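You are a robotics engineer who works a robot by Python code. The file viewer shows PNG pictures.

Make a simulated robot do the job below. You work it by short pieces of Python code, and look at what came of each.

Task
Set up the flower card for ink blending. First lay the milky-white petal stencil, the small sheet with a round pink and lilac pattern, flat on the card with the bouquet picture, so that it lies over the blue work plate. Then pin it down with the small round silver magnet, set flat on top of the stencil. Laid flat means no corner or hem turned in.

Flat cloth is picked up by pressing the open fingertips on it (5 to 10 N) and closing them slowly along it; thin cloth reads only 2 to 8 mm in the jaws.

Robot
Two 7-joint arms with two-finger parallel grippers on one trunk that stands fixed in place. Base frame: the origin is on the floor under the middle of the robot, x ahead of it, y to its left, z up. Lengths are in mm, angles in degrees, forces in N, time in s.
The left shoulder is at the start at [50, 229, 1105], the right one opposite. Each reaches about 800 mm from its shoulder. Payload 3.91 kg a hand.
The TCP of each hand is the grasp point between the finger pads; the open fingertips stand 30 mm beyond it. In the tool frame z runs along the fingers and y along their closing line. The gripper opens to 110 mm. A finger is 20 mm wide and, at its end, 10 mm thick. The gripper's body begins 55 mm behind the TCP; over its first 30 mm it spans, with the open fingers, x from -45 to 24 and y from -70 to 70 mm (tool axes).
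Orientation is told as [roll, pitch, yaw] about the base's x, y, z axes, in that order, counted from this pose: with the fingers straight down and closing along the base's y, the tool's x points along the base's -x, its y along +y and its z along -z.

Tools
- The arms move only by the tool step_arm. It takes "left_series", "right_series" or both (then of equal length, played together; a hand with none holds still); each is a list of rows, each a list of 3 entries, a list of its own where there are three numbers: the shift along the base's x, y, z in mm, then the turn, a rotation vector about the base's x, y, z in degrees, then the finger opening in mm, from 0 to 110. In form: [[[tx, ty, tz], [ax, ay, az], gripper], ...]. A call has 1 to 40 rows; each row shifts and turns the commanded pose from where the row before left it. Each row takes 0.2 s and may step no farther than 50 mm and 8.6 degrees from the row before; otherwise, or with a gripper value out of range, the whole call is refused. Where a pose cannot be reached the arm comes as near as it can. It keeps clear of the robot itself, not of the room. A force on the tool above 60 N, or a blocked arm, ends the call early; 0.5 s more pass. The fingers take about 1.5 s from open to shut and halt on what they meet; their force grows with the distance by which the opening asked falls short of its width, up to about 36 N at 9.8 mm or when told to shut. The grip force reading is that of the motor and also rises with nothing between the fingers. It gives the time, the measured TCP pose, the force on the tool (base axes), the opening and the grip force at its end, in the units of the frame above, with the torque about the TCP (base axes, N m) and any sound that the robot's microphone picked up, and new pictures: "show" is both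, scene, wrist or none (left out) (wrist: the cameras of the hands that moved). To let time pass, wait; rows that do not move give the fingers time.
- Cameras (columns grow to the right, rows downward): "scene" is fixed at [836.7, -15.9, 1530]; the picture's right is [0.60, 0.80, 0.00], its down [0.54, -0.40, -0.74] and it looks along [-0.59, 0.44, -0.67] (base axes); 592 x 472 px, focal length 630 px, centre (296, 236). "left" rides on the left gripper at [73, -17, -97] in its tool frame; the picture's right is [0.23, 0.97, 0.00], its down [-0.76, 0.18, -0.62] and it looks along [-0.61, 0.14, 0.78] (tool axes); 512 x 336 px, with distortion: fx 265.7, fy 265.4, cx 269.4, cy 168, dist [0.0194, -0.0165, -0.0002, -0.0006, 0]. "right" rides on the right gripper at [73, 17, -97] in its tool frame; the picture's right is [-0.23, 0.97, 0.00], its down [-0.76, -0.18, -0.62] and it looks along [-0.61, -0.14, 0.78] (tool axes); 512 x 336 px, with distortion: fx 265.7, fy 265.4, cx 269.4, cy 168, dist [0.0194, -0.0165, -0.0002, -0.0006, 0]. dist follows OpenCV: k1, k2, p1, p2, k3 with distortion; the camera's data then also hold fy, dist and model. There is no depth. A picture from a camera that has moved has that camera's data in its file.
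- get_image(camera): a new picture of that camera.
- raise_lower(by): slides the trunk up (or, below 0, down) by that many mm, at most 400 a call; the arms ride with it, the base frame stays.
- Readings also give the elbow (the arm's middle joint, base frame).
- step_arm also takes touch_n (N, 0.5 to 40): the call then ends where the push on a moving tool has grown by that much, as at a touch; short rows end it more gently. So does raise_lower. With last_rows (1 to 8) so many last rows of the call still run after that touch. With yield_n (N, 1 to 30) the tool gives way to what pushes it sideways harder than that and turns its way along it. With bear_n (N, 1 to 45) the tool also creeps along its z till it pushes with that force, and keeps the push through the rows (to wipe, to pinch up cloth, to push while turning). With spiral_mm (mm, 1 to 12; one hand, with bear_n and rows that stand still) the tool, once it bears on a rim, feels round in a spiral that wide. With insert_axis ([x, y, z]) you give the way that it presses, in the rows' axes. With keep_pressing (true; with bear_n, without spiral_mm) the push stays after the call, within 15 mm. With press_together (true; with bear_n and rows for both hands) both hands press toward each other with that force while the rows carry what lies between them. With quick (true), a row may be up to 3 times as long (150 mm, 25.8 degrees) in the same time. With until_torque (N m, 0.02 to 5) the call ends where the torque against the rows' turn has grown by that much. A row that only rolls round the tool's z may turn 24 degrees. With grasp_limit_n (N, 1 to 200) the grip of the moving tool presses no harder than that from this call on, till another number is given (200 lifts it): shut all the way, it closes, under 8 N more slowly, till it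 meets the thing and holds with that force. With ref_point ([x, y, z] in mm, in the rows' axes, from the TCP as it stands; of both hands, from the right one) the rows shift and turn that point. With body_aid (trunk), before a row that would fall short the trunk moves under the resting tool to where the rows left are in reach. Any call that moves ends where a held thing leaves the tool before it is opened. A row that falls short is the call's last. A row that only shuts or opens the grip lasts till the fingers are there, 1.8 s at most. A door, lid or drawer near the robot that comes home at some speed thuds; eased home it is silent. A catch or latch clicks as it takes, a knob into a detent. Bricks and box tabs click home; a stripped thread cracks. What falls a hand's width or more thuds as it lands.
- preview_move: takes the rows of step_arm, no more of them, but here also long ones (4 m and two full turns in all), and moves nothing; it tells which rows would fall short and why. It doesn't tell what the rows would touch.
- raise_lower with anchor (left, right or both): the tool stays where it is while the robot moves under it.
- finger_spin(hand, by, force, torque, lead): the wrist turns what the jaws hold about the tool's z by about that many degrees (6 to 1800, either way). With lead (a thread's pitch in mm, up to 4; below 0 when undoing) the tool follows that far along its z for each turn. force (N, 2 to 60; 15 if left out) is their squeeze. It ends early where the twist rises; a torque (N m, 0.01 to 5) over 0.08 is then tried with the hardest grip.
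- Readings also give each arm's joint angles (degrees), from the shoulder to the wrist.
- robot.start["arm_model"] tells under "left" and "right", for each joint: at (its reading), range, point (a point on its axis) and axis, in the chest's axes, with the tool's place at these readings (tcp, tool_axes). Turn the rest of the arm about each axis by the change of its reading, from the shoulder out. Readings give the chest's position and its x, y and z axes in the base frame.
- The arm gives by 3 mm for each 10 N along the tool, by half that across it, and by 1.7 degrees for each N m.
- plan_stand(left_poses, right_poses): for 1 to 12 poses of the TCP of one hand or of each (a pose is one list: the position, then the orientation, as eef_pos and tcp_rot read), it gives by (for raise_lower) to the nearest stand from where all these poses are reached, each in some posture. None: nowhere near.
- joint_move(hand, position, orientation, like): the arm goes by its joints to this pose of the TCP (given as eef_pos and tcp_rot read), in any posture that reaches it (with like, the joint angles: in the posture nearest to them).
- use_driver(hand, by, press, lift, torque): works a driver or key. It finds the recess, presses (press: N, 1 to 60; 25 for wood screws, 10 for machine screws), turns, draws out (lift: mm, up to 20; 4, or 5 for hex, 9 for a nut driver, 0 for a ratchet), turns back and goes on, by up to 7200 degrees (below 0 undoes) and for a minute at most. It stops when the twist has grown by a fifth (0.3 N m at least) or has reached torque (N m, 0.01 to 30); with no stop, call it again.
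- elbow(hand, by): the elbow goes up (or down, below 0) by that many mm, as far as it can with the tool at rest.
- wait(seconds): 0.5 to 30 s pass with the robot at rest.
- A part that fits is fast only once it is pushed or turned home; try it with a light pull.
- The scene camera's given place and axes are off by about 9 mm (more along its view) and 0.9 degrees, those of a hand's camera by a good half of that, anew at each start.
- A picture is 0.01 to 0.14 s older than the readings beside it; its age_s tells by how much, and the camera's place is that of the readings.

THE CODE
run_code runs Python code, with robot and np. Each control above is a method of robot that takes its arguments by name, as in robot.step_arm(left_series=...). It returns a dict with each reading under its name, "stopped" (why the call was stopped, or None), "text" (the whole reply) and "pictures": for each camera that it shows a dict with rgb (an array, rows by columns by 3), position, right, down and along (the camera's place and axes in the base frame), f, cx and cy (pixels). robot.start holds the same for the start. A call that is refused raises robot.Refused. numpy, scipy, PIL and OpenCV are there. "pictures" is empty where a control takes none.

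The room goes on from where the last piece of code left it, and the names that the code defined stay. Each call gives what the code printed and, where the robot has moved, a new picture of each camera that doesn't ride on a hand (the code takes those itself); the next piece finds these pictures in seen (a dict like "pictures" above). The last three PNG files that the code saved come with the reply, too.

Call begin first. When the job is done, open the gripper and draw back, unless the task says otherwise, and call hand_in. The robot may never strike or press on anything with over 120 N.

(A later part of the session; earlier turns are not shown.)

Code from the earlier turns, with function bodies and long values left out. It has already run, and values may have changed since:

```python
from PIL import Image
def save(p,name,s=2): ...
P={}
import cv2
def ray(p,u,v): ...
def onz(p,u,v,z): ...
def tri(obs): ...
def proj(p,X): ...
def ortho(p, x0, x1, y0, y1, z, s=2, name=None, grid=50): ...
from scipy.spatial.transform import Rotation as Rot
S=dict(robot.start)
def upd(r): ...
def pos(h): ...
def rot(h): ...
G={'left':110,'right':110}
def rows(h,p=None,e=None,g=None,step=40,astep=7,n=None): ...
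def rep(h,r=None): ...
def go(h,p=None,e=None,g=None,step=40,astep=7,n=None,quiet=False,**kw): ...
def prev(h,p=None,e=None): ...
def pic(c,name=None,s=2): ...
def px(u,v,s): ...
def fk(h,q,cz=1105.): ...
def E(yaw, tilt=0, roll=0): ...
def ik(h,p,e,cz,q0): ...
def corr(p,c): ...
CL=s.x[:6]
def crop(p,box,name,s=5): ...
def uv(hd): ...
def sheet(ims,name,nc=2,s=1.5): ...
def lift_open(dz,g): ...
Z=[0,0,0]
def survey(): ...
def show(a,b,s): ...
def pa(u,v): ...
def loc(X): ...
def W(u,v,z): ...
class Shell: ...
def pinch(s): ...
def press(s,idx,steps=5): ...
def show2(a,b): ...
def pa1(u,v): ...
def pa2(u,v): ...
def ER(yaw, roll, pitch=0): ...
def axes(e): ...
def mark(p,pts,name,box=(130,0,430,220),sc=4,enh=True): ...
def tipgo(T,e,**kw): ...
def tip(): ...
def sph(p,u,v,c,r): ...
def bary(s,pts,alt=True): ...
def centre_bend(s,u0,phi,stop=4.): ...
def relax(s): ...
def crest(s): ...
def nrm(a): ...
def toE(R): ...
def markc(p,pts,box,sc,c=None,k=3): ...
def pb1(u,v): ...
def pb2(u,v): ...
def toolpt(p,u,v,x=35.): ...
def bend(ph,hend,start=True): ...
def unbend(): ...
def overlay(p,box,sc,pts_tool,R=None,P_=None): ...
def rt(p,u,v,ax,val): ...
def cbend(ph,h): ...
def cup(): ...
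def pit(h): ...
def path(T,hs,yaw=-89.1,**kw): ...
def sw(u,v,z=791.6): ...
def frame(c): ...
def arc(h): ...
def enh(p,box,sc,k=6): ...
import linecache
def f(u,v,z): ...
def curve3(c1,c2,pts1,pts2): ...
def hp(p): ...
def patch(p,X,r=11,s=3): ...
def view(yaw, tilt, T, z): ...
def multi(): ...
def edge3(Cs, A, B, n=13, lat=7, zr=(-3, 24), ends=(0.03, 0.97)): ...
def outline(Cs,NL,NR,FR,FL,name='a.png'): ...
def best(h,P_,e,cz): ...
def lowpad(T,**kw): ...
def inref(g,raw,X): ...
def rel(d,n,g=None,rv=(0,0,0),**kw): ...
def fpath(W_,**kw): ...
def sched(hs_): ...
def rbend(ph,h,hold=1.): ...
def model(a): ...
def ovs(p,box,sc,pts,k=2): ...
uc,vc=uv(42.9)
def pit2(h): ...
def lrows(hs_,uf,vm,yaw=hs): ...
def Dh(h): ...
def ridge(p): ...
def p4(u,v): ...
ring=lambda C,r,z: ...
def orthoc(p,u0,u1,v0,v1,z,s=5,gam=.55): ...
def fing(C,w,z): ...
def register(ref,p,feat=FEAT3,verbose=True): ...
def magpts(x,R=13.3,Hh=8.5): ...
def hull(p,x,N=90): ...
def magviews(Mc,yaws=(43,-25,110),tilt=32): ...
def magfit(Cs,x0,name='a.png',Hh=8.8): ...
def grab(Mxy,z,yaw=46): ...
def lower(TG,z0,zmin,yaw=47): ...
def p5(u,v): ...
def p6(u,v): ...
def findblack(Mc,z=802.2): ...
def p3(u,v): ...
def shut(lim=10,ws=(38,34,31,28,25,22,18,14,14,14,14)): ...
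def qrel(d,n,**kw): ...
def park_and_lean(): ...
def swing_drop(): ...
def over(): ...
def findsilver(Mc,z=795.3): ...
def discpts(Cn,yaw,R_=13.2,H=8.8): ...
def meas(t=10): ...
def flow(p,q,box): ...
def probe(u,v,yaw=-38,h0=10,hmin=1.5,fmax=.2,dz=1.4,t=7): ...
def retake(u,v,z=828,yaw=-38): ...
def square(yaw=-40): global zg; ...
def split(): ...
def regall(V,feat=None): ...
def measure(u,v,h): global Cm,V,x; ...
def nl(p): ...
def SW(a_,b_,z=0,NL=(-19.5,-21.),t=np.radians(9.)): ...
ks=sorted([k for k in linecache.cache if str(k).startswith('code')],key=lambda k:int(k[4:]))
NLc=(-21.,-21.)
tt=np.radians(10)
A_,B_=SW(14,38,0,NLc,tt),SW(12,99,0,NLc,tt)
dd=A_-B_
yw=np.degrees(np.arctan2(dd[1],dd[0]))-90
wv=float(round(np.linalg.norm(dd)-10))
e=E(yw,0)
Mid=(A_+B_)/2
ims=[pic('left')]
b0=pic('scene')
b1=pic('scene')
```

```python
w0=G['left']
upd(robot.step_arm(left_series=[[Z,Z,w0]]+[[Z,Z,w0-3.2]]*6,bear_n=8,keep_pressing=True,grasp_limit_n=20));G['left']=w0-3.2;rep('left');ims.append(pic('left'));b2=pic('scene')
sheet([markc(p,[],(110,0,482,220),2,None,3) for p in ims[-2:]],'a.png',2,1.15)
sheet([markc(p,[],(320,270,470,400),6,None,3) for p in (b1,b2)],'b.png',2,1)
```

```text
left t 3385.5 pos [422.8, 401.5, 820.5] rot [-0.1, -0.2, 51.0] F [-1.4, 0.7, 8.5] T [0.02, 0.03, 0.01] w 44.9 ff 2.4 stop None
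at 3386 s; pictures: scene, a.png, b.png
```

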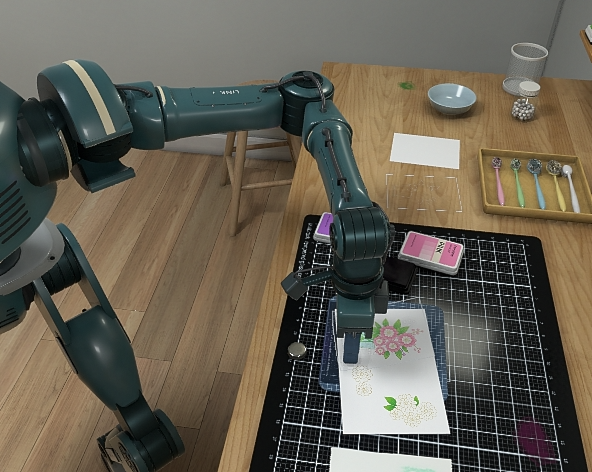

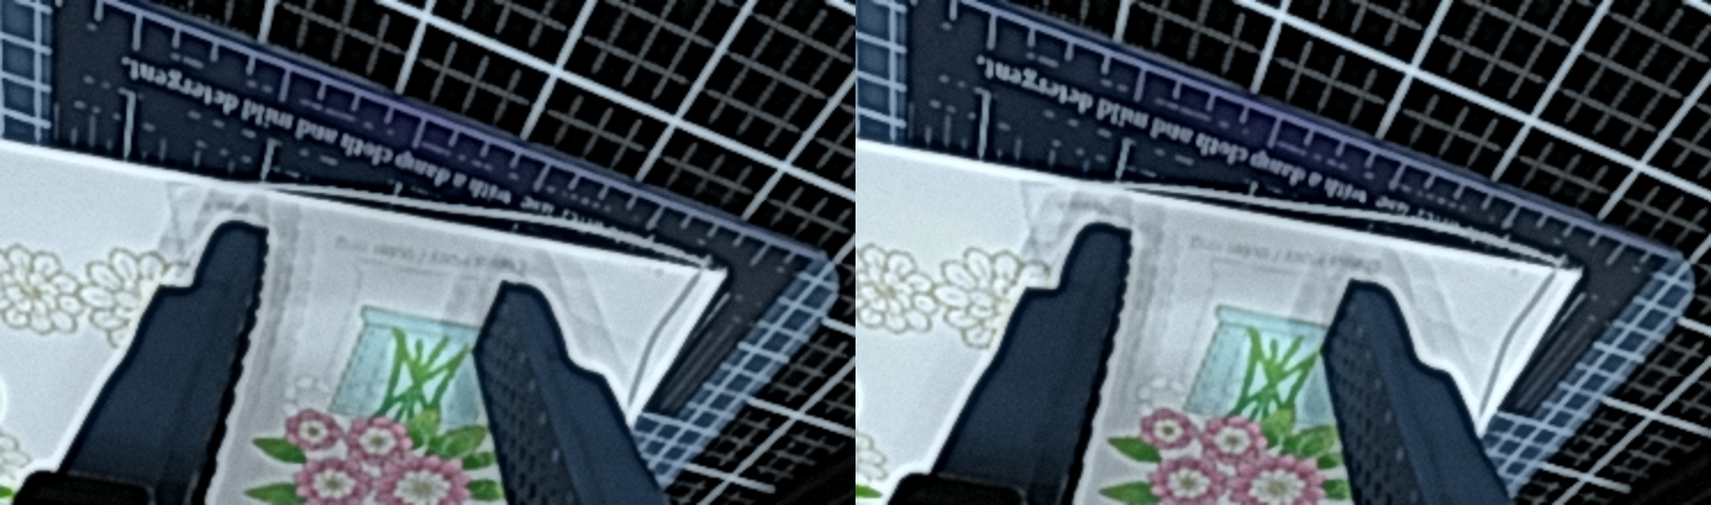

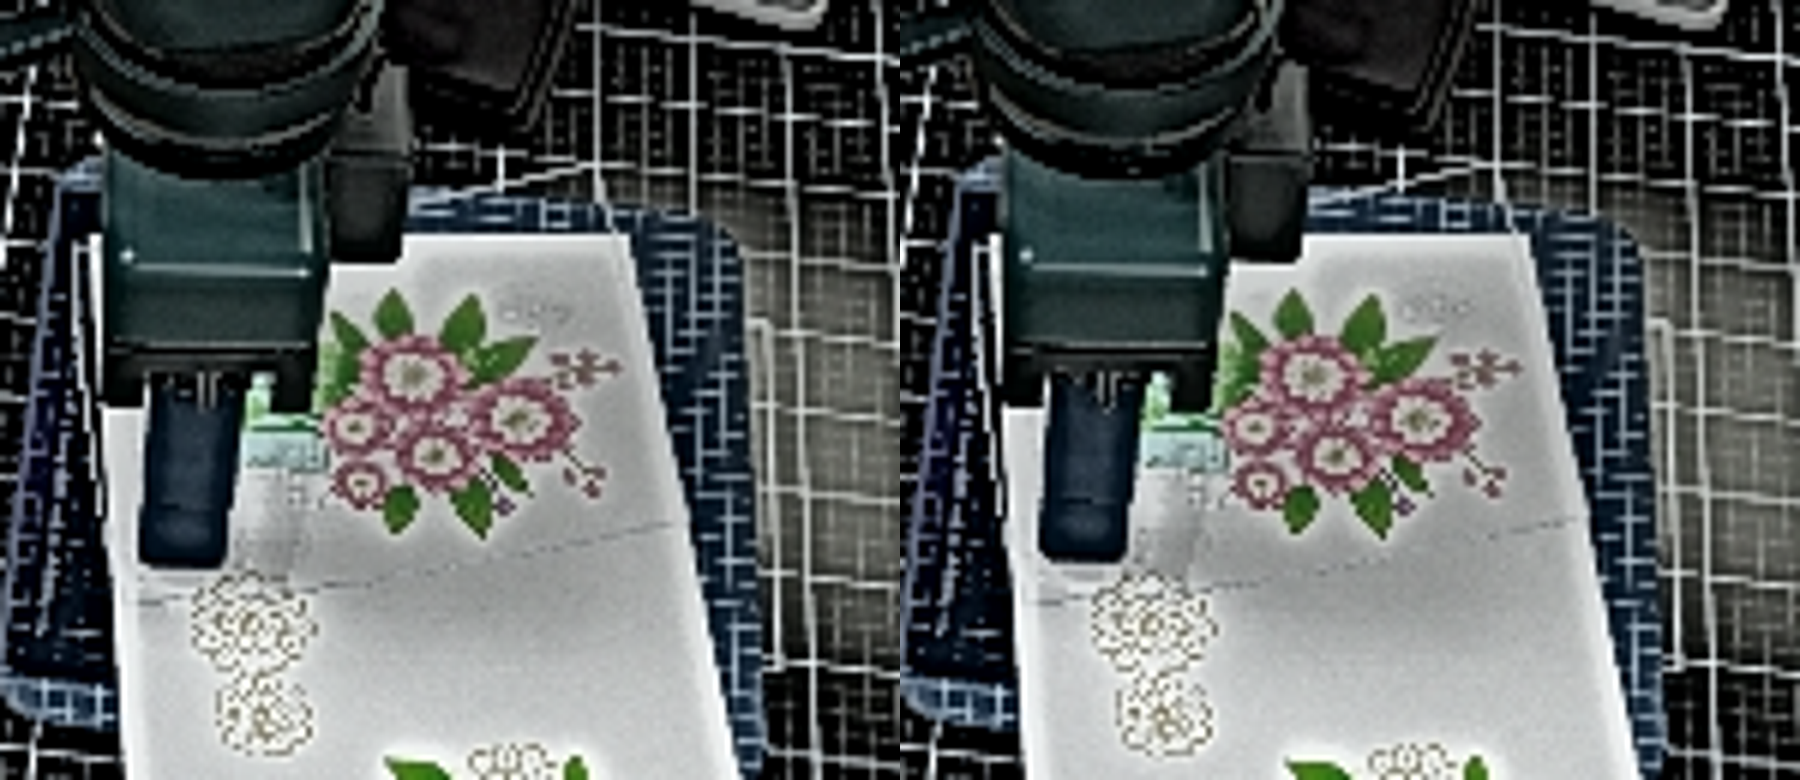

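```python
qrel([0,0,20.],34);qrel([0,0,40.],6)
go('left',W(12,-62,885),E(47,3),g=110,step=14,quiet=True);upd(robot.wait(seconds=1));p=pic('left')
Image.fromarray(orthoc(corr(p,CL),-45,160,-165,30,795,5,1.3)).save('b.png')
```

```text
at 3396 s; pictures: scene, b.png
```

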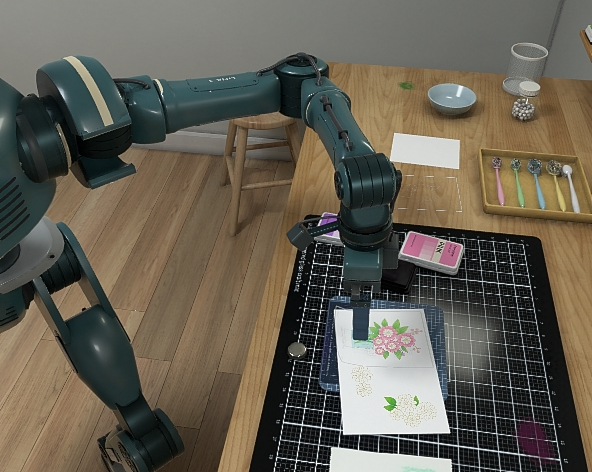

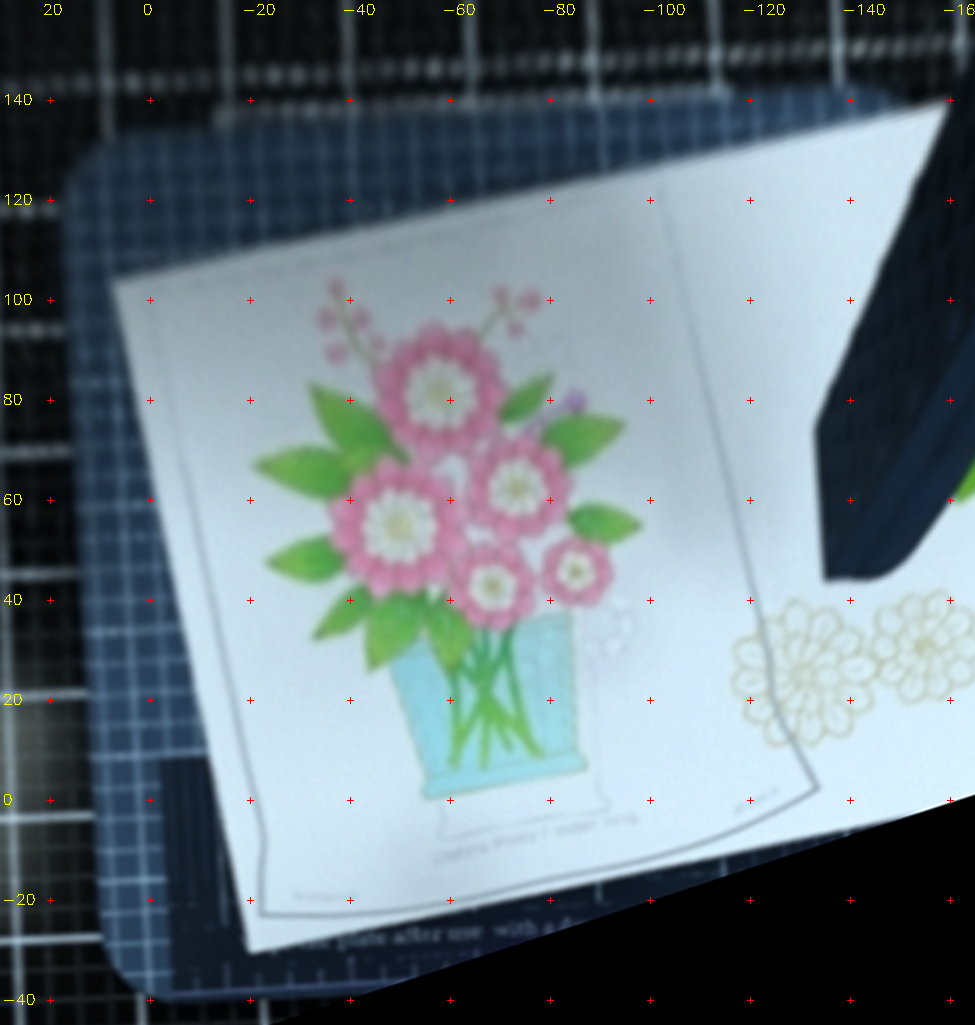

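```python
NLc=(-26.,-25.);tt=np.radians(11.3)
A_,B_=SW(4,92,0,NLc,tt),SW(78,88,0,NLc,tt);dd=B_-A_;yw=np.degrees(np.arctan2(dd[1],dd[0]))-90;wv=float(round(np.linalg.norm(dd)-10));print(yw,wv)
e=E(yw,0);Mid=(A_+B_)/2;xh=uv(yw)[0];cu=uv(yw)[1]
tipgo(Mid+[0,0,845],e,g=wv,step=12,astep=6,quiet=True);tipgo(Mid+[0,0,815],e,step=4,quiet=True);upd(robot.wait(seconds=1));ims=[pic('left')];s0=pic('scene')
upd(robot.step_arm(left_series=[[[0,0,-.9],Z,wv]]*19,touch_n=3));print(S['stopped'],loc(tip()));ims.append(pic('left'))
upd(robot.step_arm(left_series=[[[0,0,-.25],Z,wv]]*40,touch_n=3));print(S['stopped'],loc(tip()))
upd(robot.step_arm(left_series=[[Z,Z,wv]]*10,bear_n=7,keep_pressing=True));ims.append(pic('left'));split();b1=pic('scene')
sheet([markc(p,[],(110,0,482,220),2,None,3) for p in ims],'a.png',2,1.15)
Image.fromarray(markc(b1,[],(320,270,470,400),7,None,3)).save('b.png')
```

```text
-32.705941941082855 64.0
None [  33.4  -104.58    5.2 ]
stopped in row 32 (left hand): the force on the tool changed by as much as was asked; the commanded pose now lies on the row's line, as far along as the tool got [  32.57 -104.92    0.9 ]
roll 0.0 z 0.6 F [-0.59  0.43  6.55] T -0.021 A,B 3.57 2.98
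at 3419 s; pictures: scene, a.png, b.png
```

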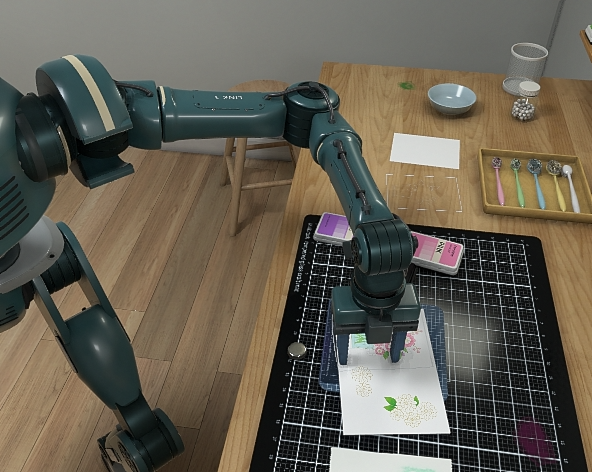

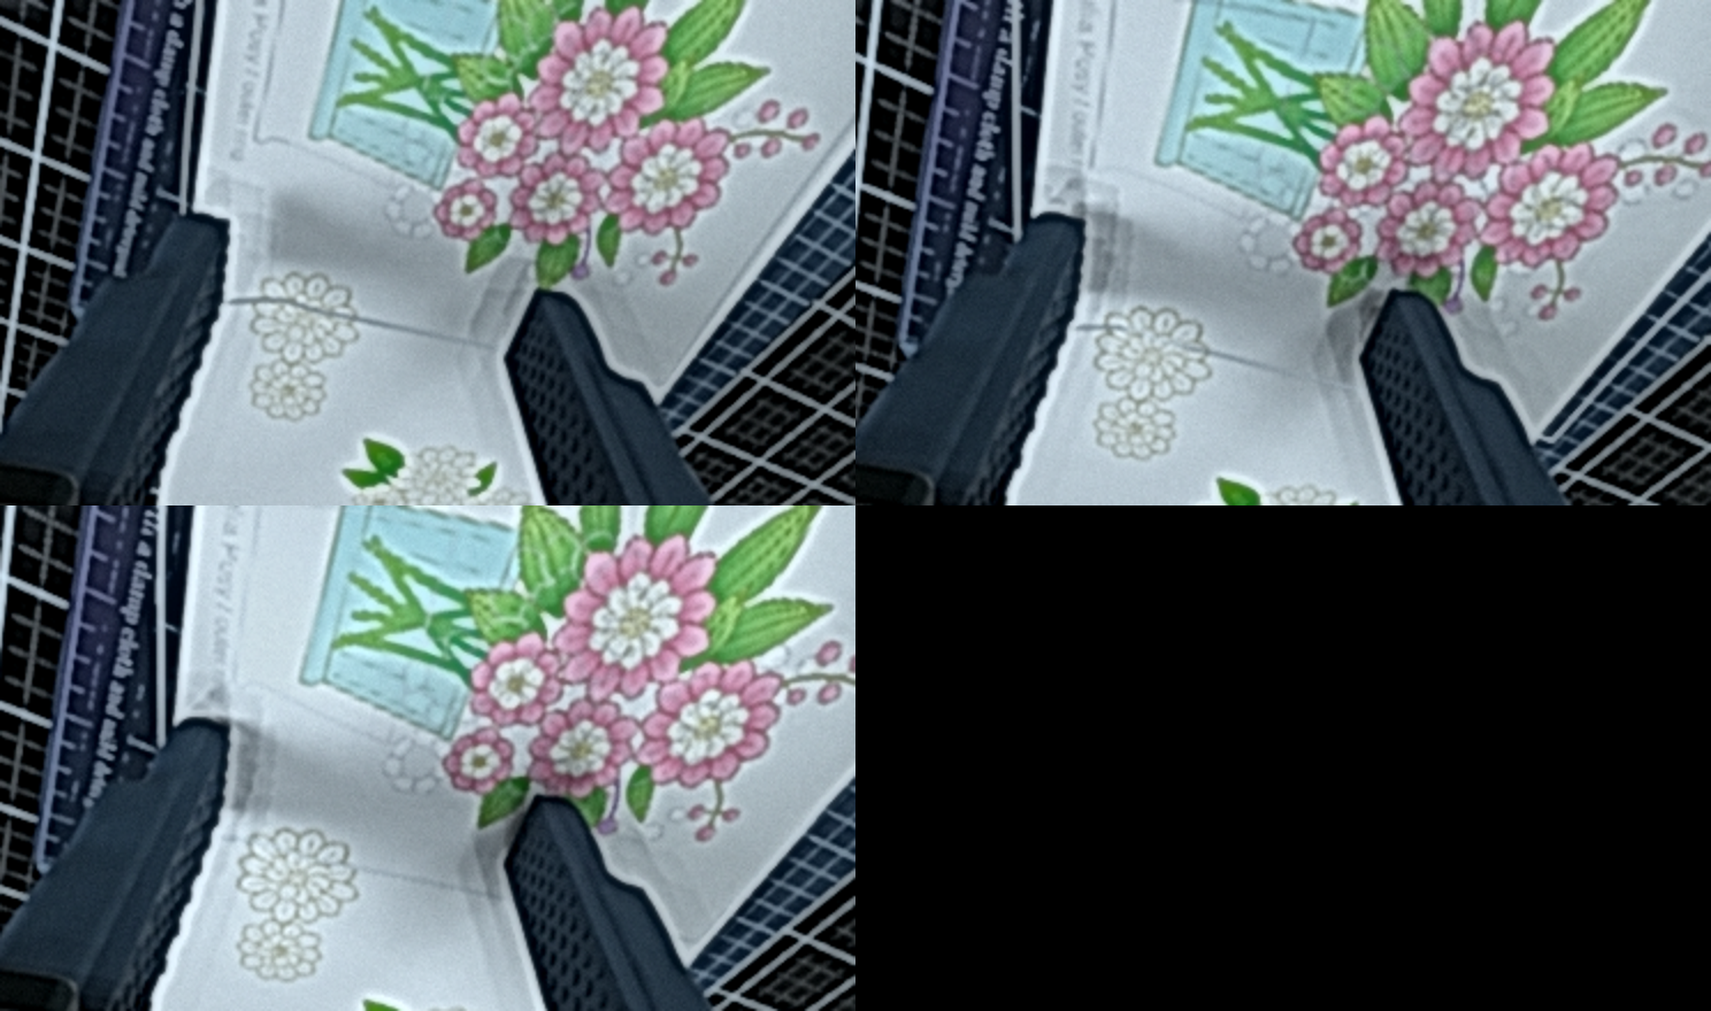

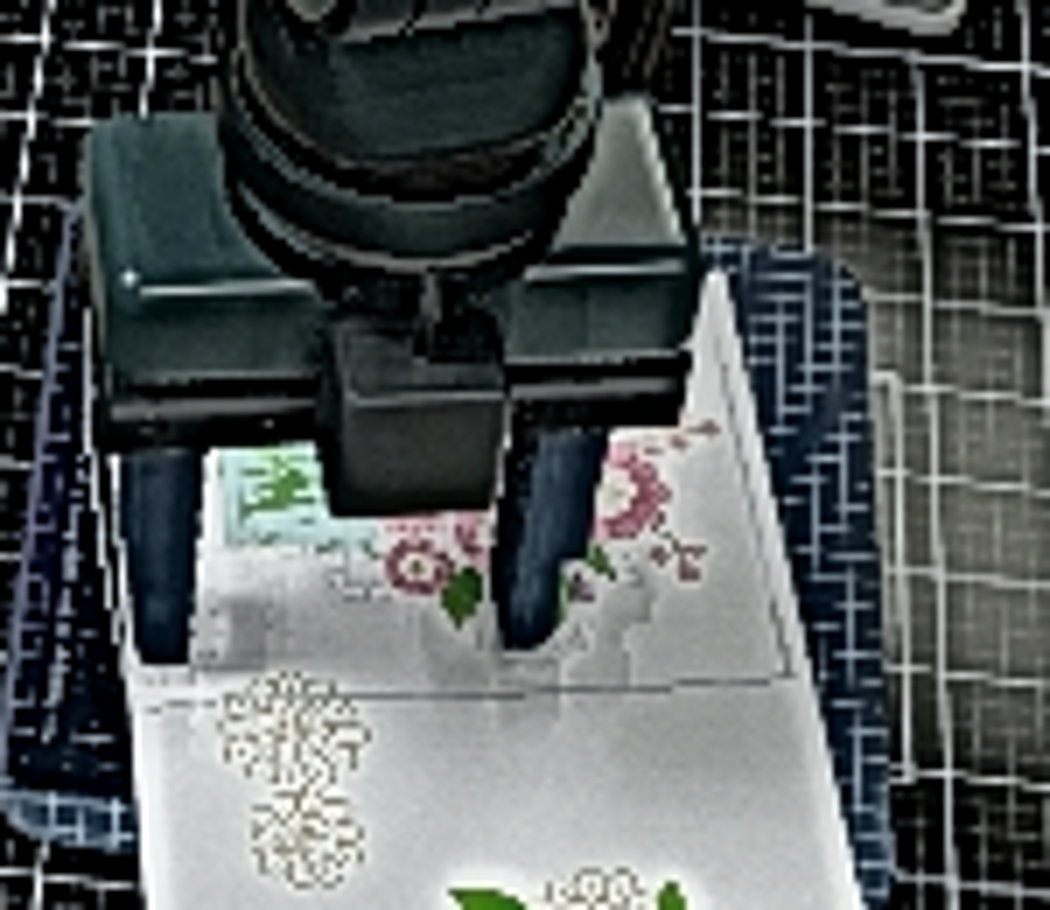

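```python
w0=G['left']
upd(robot.step_arm(left_series=[[Z,Z,w0]]+[[Z,Z,w0-3.2]]*6,bear_n=7,keep_pressing=True));G['left']=w0-3.2;rep('left');ims.append(pic('left'));b2=pic('scene')
sheet([markc(p,[],(110,0,482,220),2,None,3) for p in ims[-2:]],'a.png',2,1.15)
sheet([markc(p,[],(320,300,470,400),6,None,3) for p in (b1,b2)],'b.png',2,1)
```

```text
left t 3420.4 pos [456.5, 406.8, 822.1] rot [-0.1, 0.0, -32.6] F [-1.2, 0.1, 5.6] T [-0.06, 0.03, -0.02] w 61.0 ff 1.0 stop None
at 3420 s; pictures: scene, a.png, b.png
```

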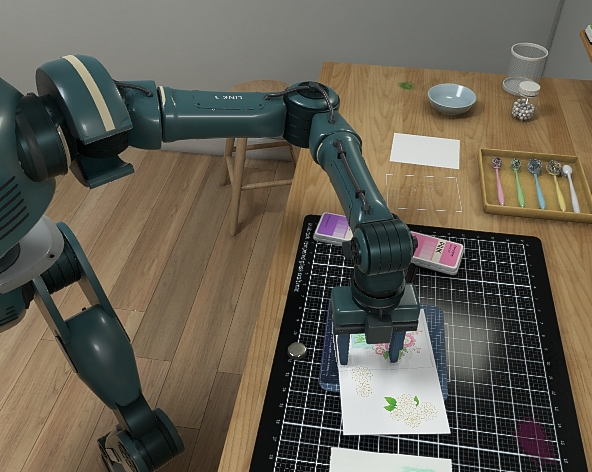

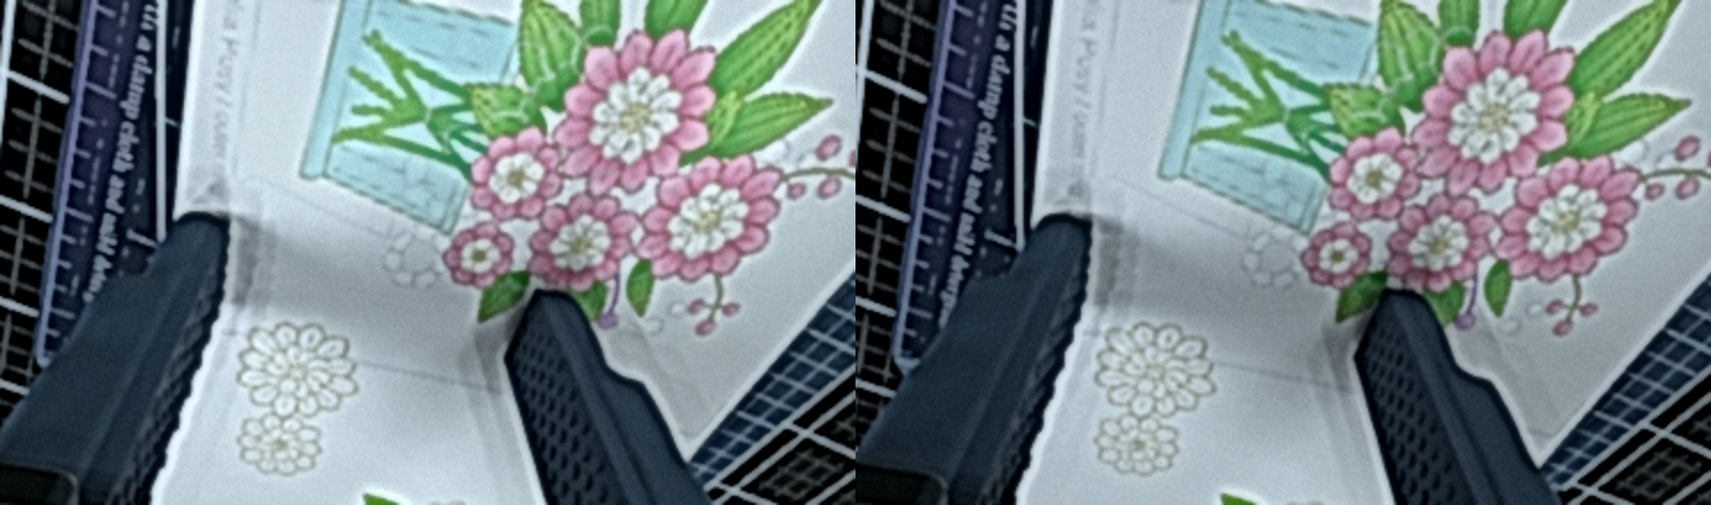

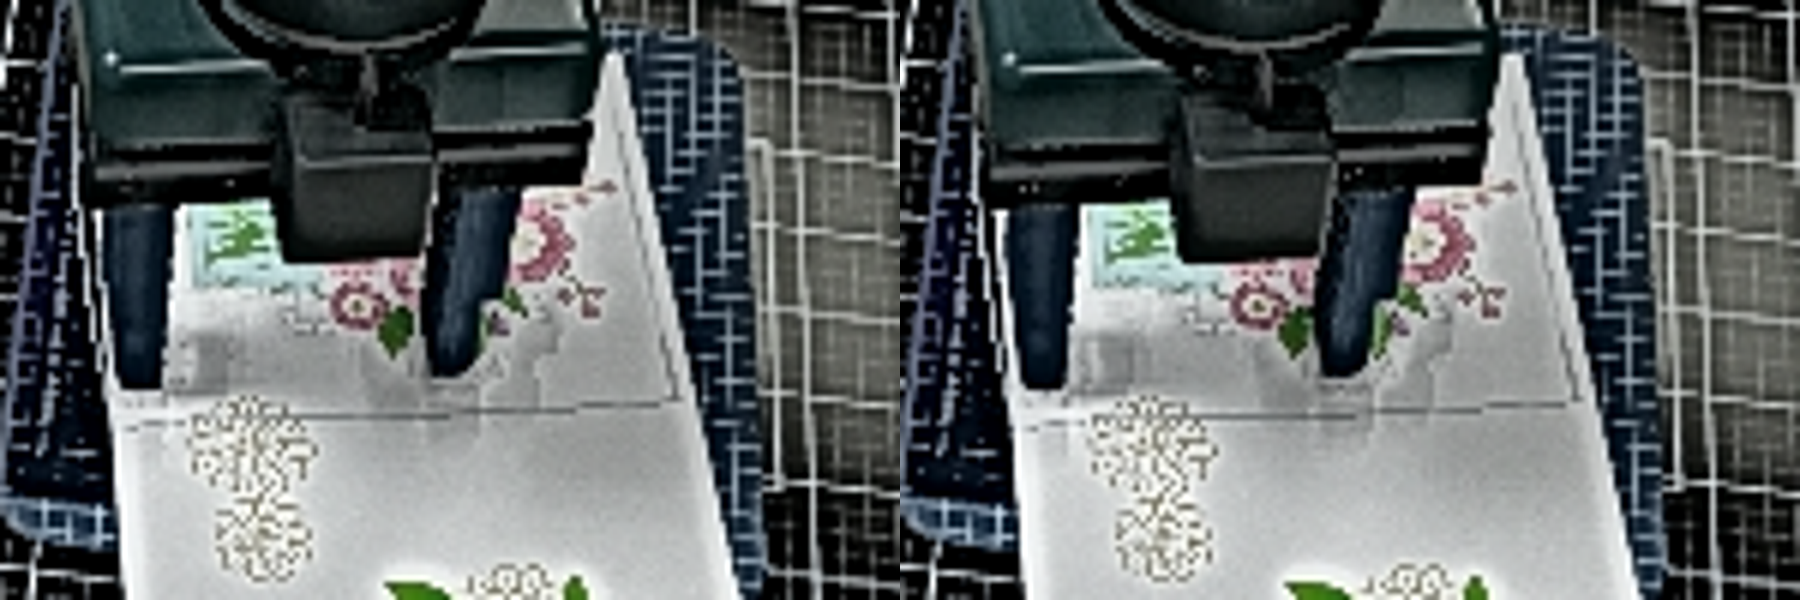

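```python
qrel([0,0,5.],12);upd(robot.wait(seconds=.6));a1=pic('left');qrel([0,0,17.],24);upd(robot.wait(seconds=.6));a2=pic('left');b2=pic('scene')
sheet([markc(p,[],(110,0,482,220),2,None,3) for p in (a1,a2)],'a.png',2,1.15)
qrel([0,0,40.],6)
go('left',W(0,-66,885),E(47,3),g=110,step=14,quiet=True);upd(robot.wait(seconds=1));p=pic('left')
Image.fromarray(orthoc(corr(p,CL),-45,160,-165,30,795,5,1.3)).save('b.png')
```

```text
at 3435 s; pictures: scene, a.png, b.png
```

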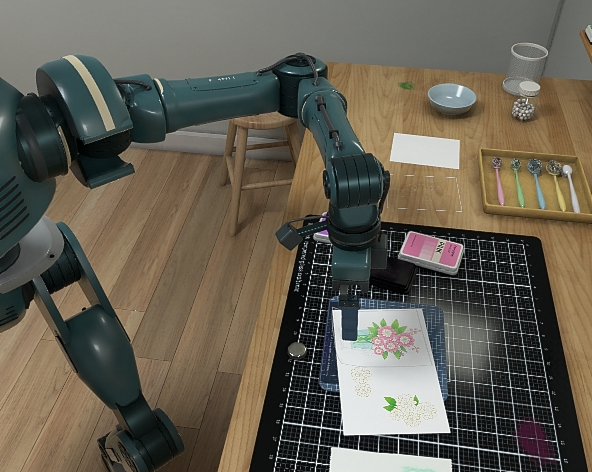

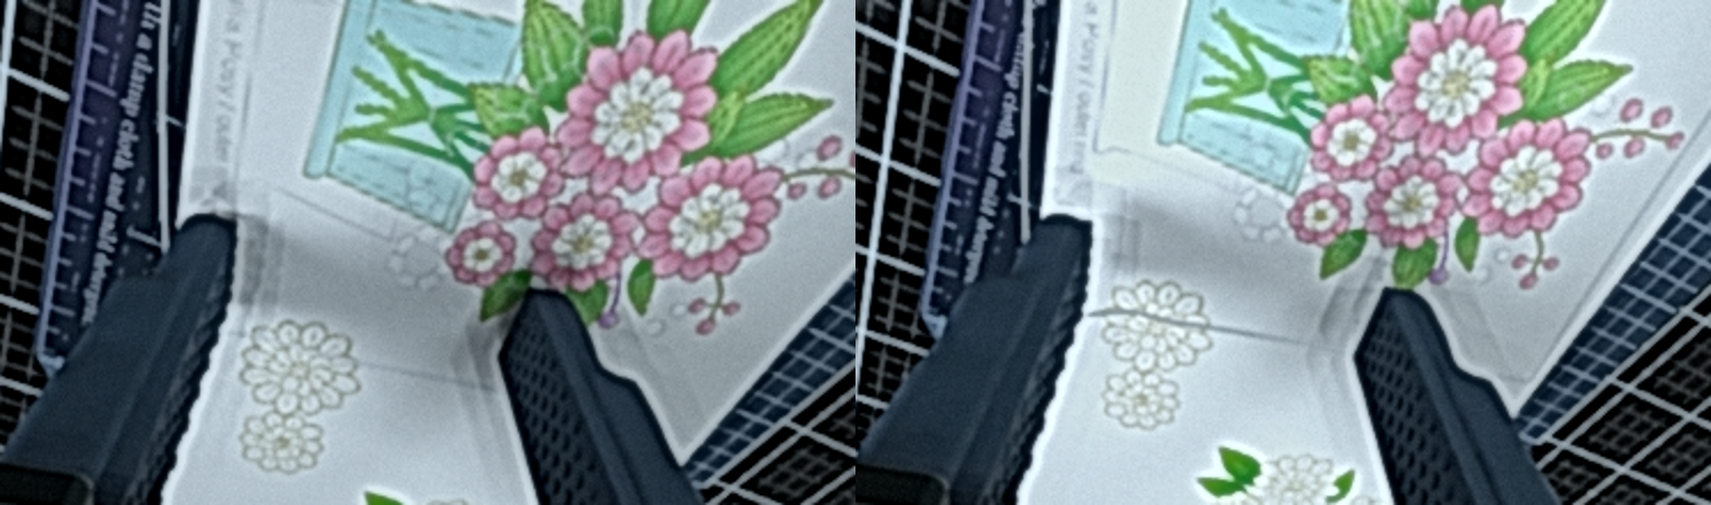

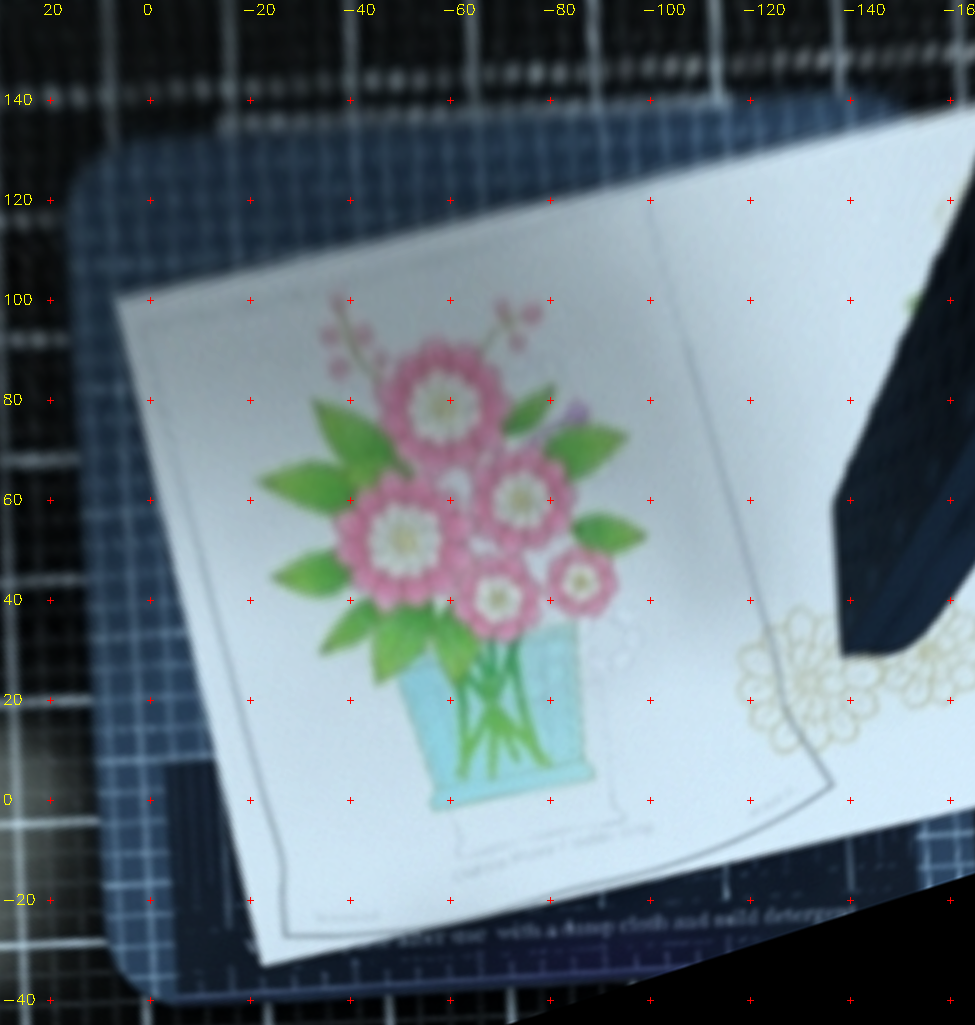

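```python
hd=42.9+14.2;cu,cv_=uv(hd);e=E(hd,0);Mid=W(30,-69.5,0)
tipgo(Mid+[0,0,830],e,g=110,step=8,astep=4,quiet=True);tipgo(Mid+[0,0,806],e,step=3,quiet=True);upd(robot.wait(seconds=1));rep('left');print(loc(tip()))
p=pic('left');R=axes(S['left_tcp_rot'])
fp=[tip()+s*55*R[:,1]+t*10*R[:,0] for s in(-1,1) for t in(-1,1)]
Image.fromarray(markc(p,fp+[q*[1,1,0]+[0,0,798.5] for q in fp],(90,0,450,230),4,CL,3)).save('a.png')
```

```text
left t 3439.1 pos [431.7, 432.2, 836.5] rot [0.2, -0.1, 57.2] F [0.4, 0.0, 0.0] T [0.01, 0.01, -0.01] w 110.1 ff 0.0 stop None
[ 31.31 -69.64  14.9 ]
at 3439 s; pictures: scene, a.png
```

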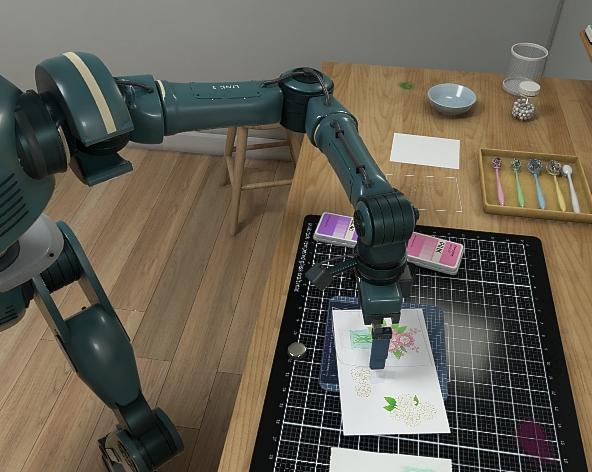

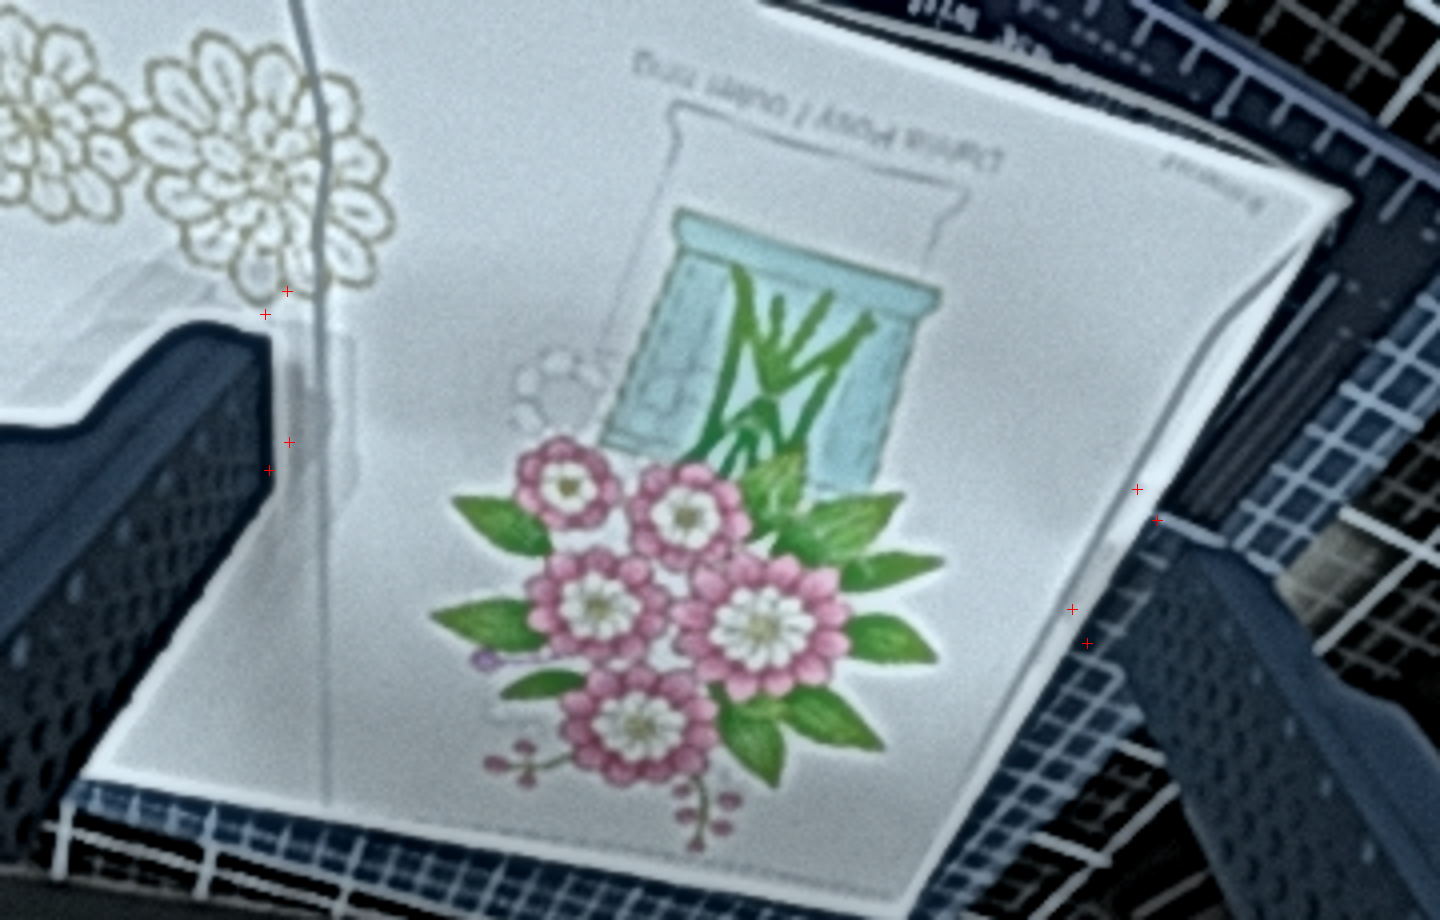

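```python
tipgo(Mid-1.2*cv_+[0,0,794.2],e,step=.8,touch_n=1.6,quiet=True);upd(robot.wait(seconds=.8));print(loc(tip()));ims=[pic('left')];s0=pic('scene')
upd(robot.step_arm(left_series=[[Z,Z,w] for w in (107,104,101,101,98,98,98)]));G['left']=98;rep('left');ims.append(pic('left'))
qrel(-9*cu,12);upd(robot.wait(seconds=.6));ims.append(pic('left'));print(flow(s0,pic('scene'),(375,384,447,428)))
sheet([markc(p,[],(90,0,470,230),2,None,3) for p in ims],'a.png',2,1.15)
```

```text
[ 30.4  -70.21   1.1 ]
left t 3445.7 pos [430.8, 429.9, 826.8] rot [-0.5, -0.3, 57.3] F [0.3, 0.4, 5.7] T [0.06, 0.0, -0.01] w 99.7 ff 5.5 stop None
[-5.62  0.89]
at 3449 s; pictures: scene, a.png
```

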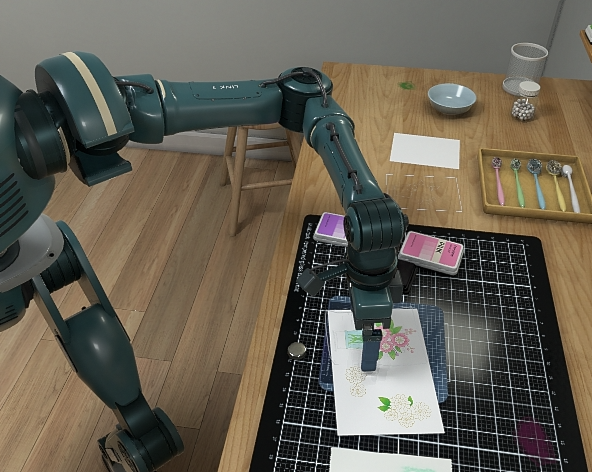

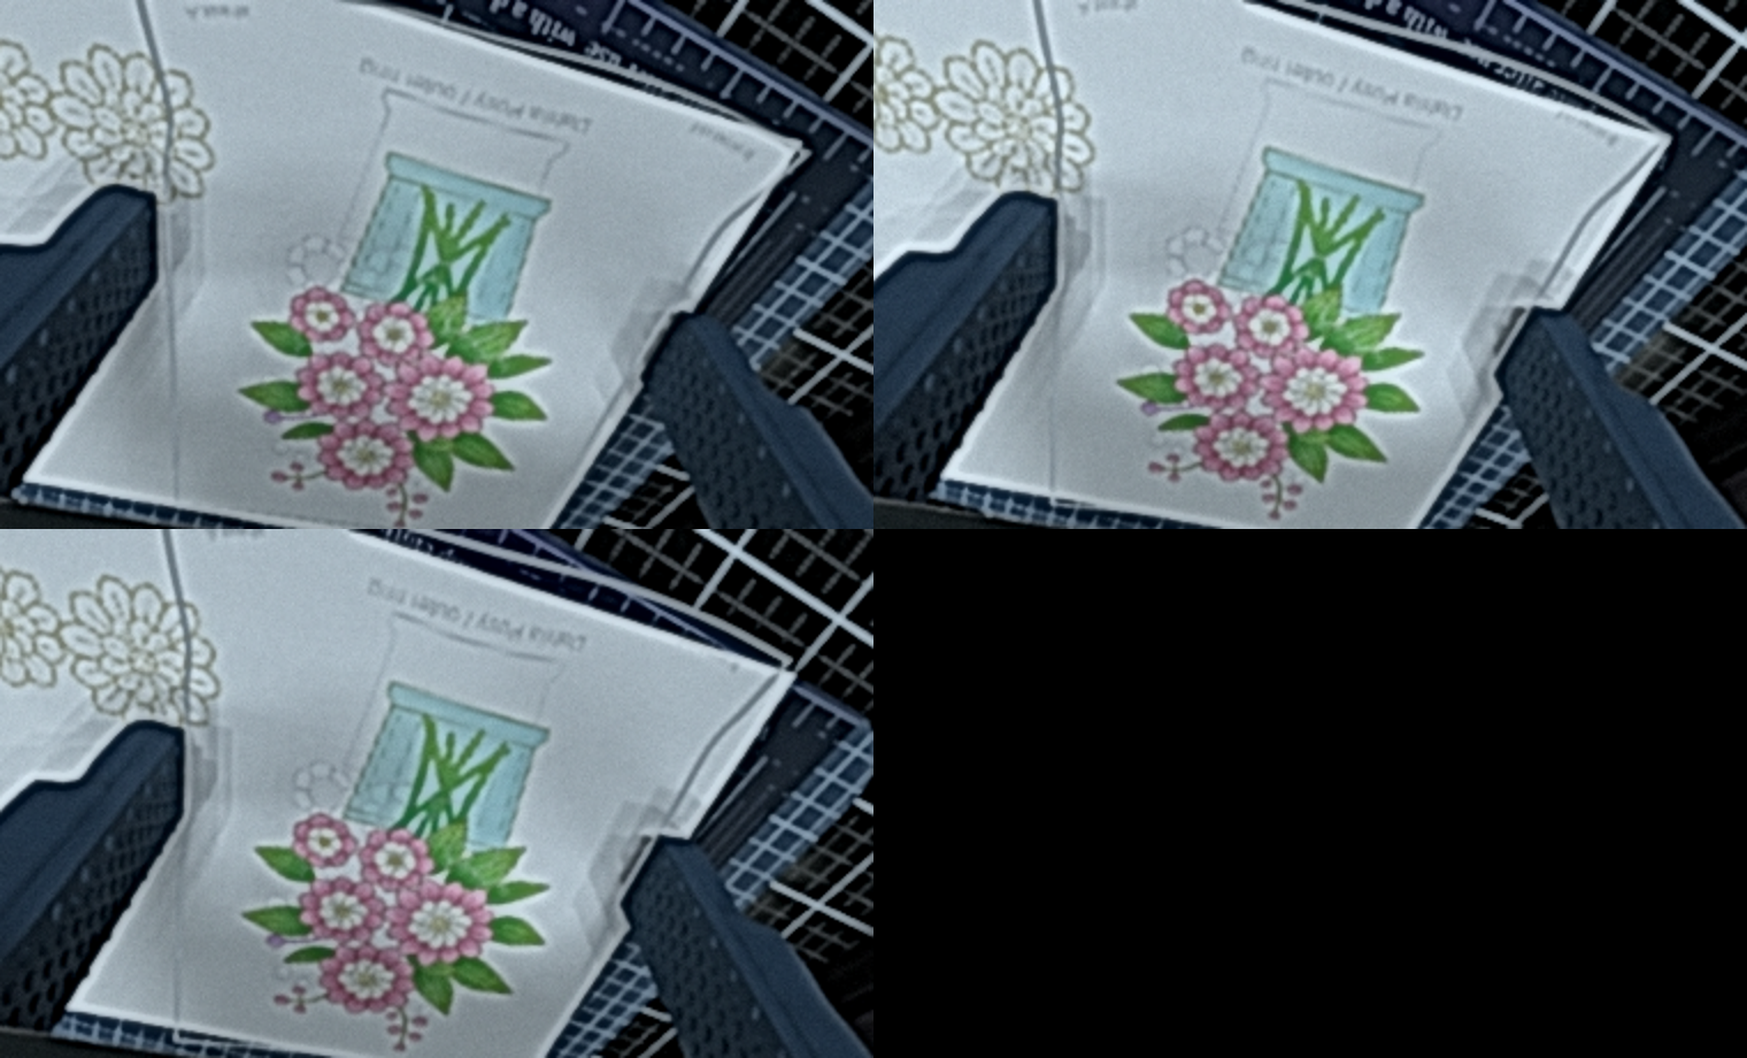

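```python
def cardcorners(p,guess):
    g=cv2.GaussianBlur(p['rgb'].astype(np.float32).min(2),(0,0),.5)
    pts=cv2.cornerSubPix(g,np.array(guess,np.float32).reshape(-1,1,2),(4,4),(-1,-1),(3,30,.01)).reshape(-1,2)
    return np.array([onz(P['scene'],a_,b_,791.6) for a_,b_ in pts]),pts
K0_,q0=cardcorners(P['scene'],[(346,302),(437,311),(441,435),(334,422)])
K1_,q1=cardcorners(pic('scene'),[(326,309),(418,308),(444,432),(337,435)])
def rigid(A,B):
    a=A[:,:2]-A[:,:2].mean(0);b=B[:,:2]-B[:,:2].mean(0);th=np.arctan2((a[:,0]*b[:,1]-a[:,1]*b[:,0]).sum(),(a*b).sum());return np.degrees(th),B.mean(0)-A.mean(0),A.mean(0)
th,dt,c0=rigid(K1_,K0_);print(q0.round(1),q1.round(1),th,dt,dt@uc,dt@vc,[loc(k).round(0) for k in K0_])
Rz=Rot.from_euler('z',th,degrees=True);pt=Rz.apply(pos('left')-c0)+c0+dt;print(loc(pt),loc(pos('left')))
dlt=pt-pos('left');dlt[2]=0
upd(robot.step_arm(left_series=[[list(map(float,dlt/20)),[0,0,float(th/20)],98]]*20));rep('left');upd(robot.wait(seconds=.6))
p=pic('left');Image.fromarray(markc(p,[],(90,0,470,230),3,None,3)).save('a.png')
```

```text
[[346.4 300.7]
 [436.4 310.7]
 [439.9 435.5]
 [333.6 422.7]] [[326.  309. ]
 [416.9 308.5]
 [444.4 432.5]
 [338.2 435.7]] -9.670372365085894 [ 2.17 14.19  0.  ] 11.248392512107202 8.919285084983724 [array([-17.,  -9.,  -0.]), array([122.,  -4.,   0.]), array([ 130., -219.,   -0.]), array([  -8., -225.,    0.])]
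[ 40.86 -60.01  34.1 ] [ 20.77 -72.4   34.1 ]
left t 3453.4 pos [432.4, 445.3, 825.9] rot [-0.3, -0.4, 47.7] F [0.0, -1.4, 4.0] T [0.02, -0.06, 0.0] w 99.5 ff 4.5 stop None
at 3454 s; pictures: scene, a.png
```

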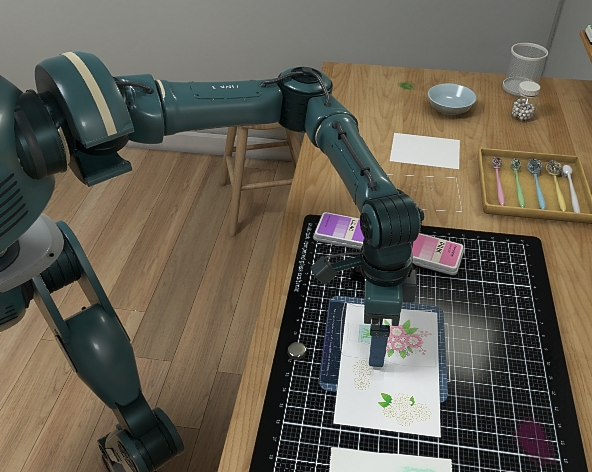

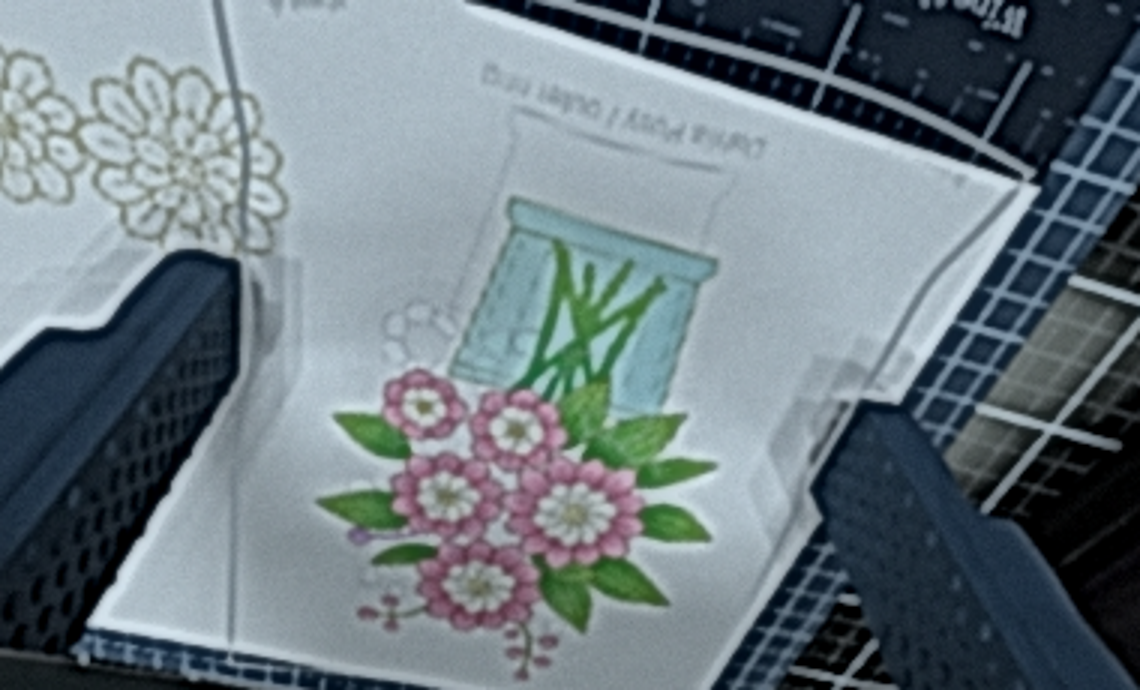

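```python
ims=[p]
for k in range(3):
    qrel([0,0,-1.],5,touch_n=6);st=S['stopped'];upd(robot.wait(seconds=1.2));print(loc(tip()).round(1),S['left_mean force'],S['left_width'],S['left_finger_force'],st);ims.append(pic('left'))
    if st or S['left_mean force'][2]>11: break
sheet([markc(p,[],(90,0,470,230),2,None,3) for p in ims],'a.png',2,1.15)
```

```text
[ 41.6 -62.4   3.6] [-0.68, -0.69, 4.85] 99.5 5.2 None
[ 39.8 -61.2   1. ] [0.15, -0.03, 0.07] 98.4 0.9 None
[ 40.1 -60.1  -1. ] [-0.26, -0.19, 1.79] 98.4 0.5 None
at 3461 s; pictures: scene, a.png
```

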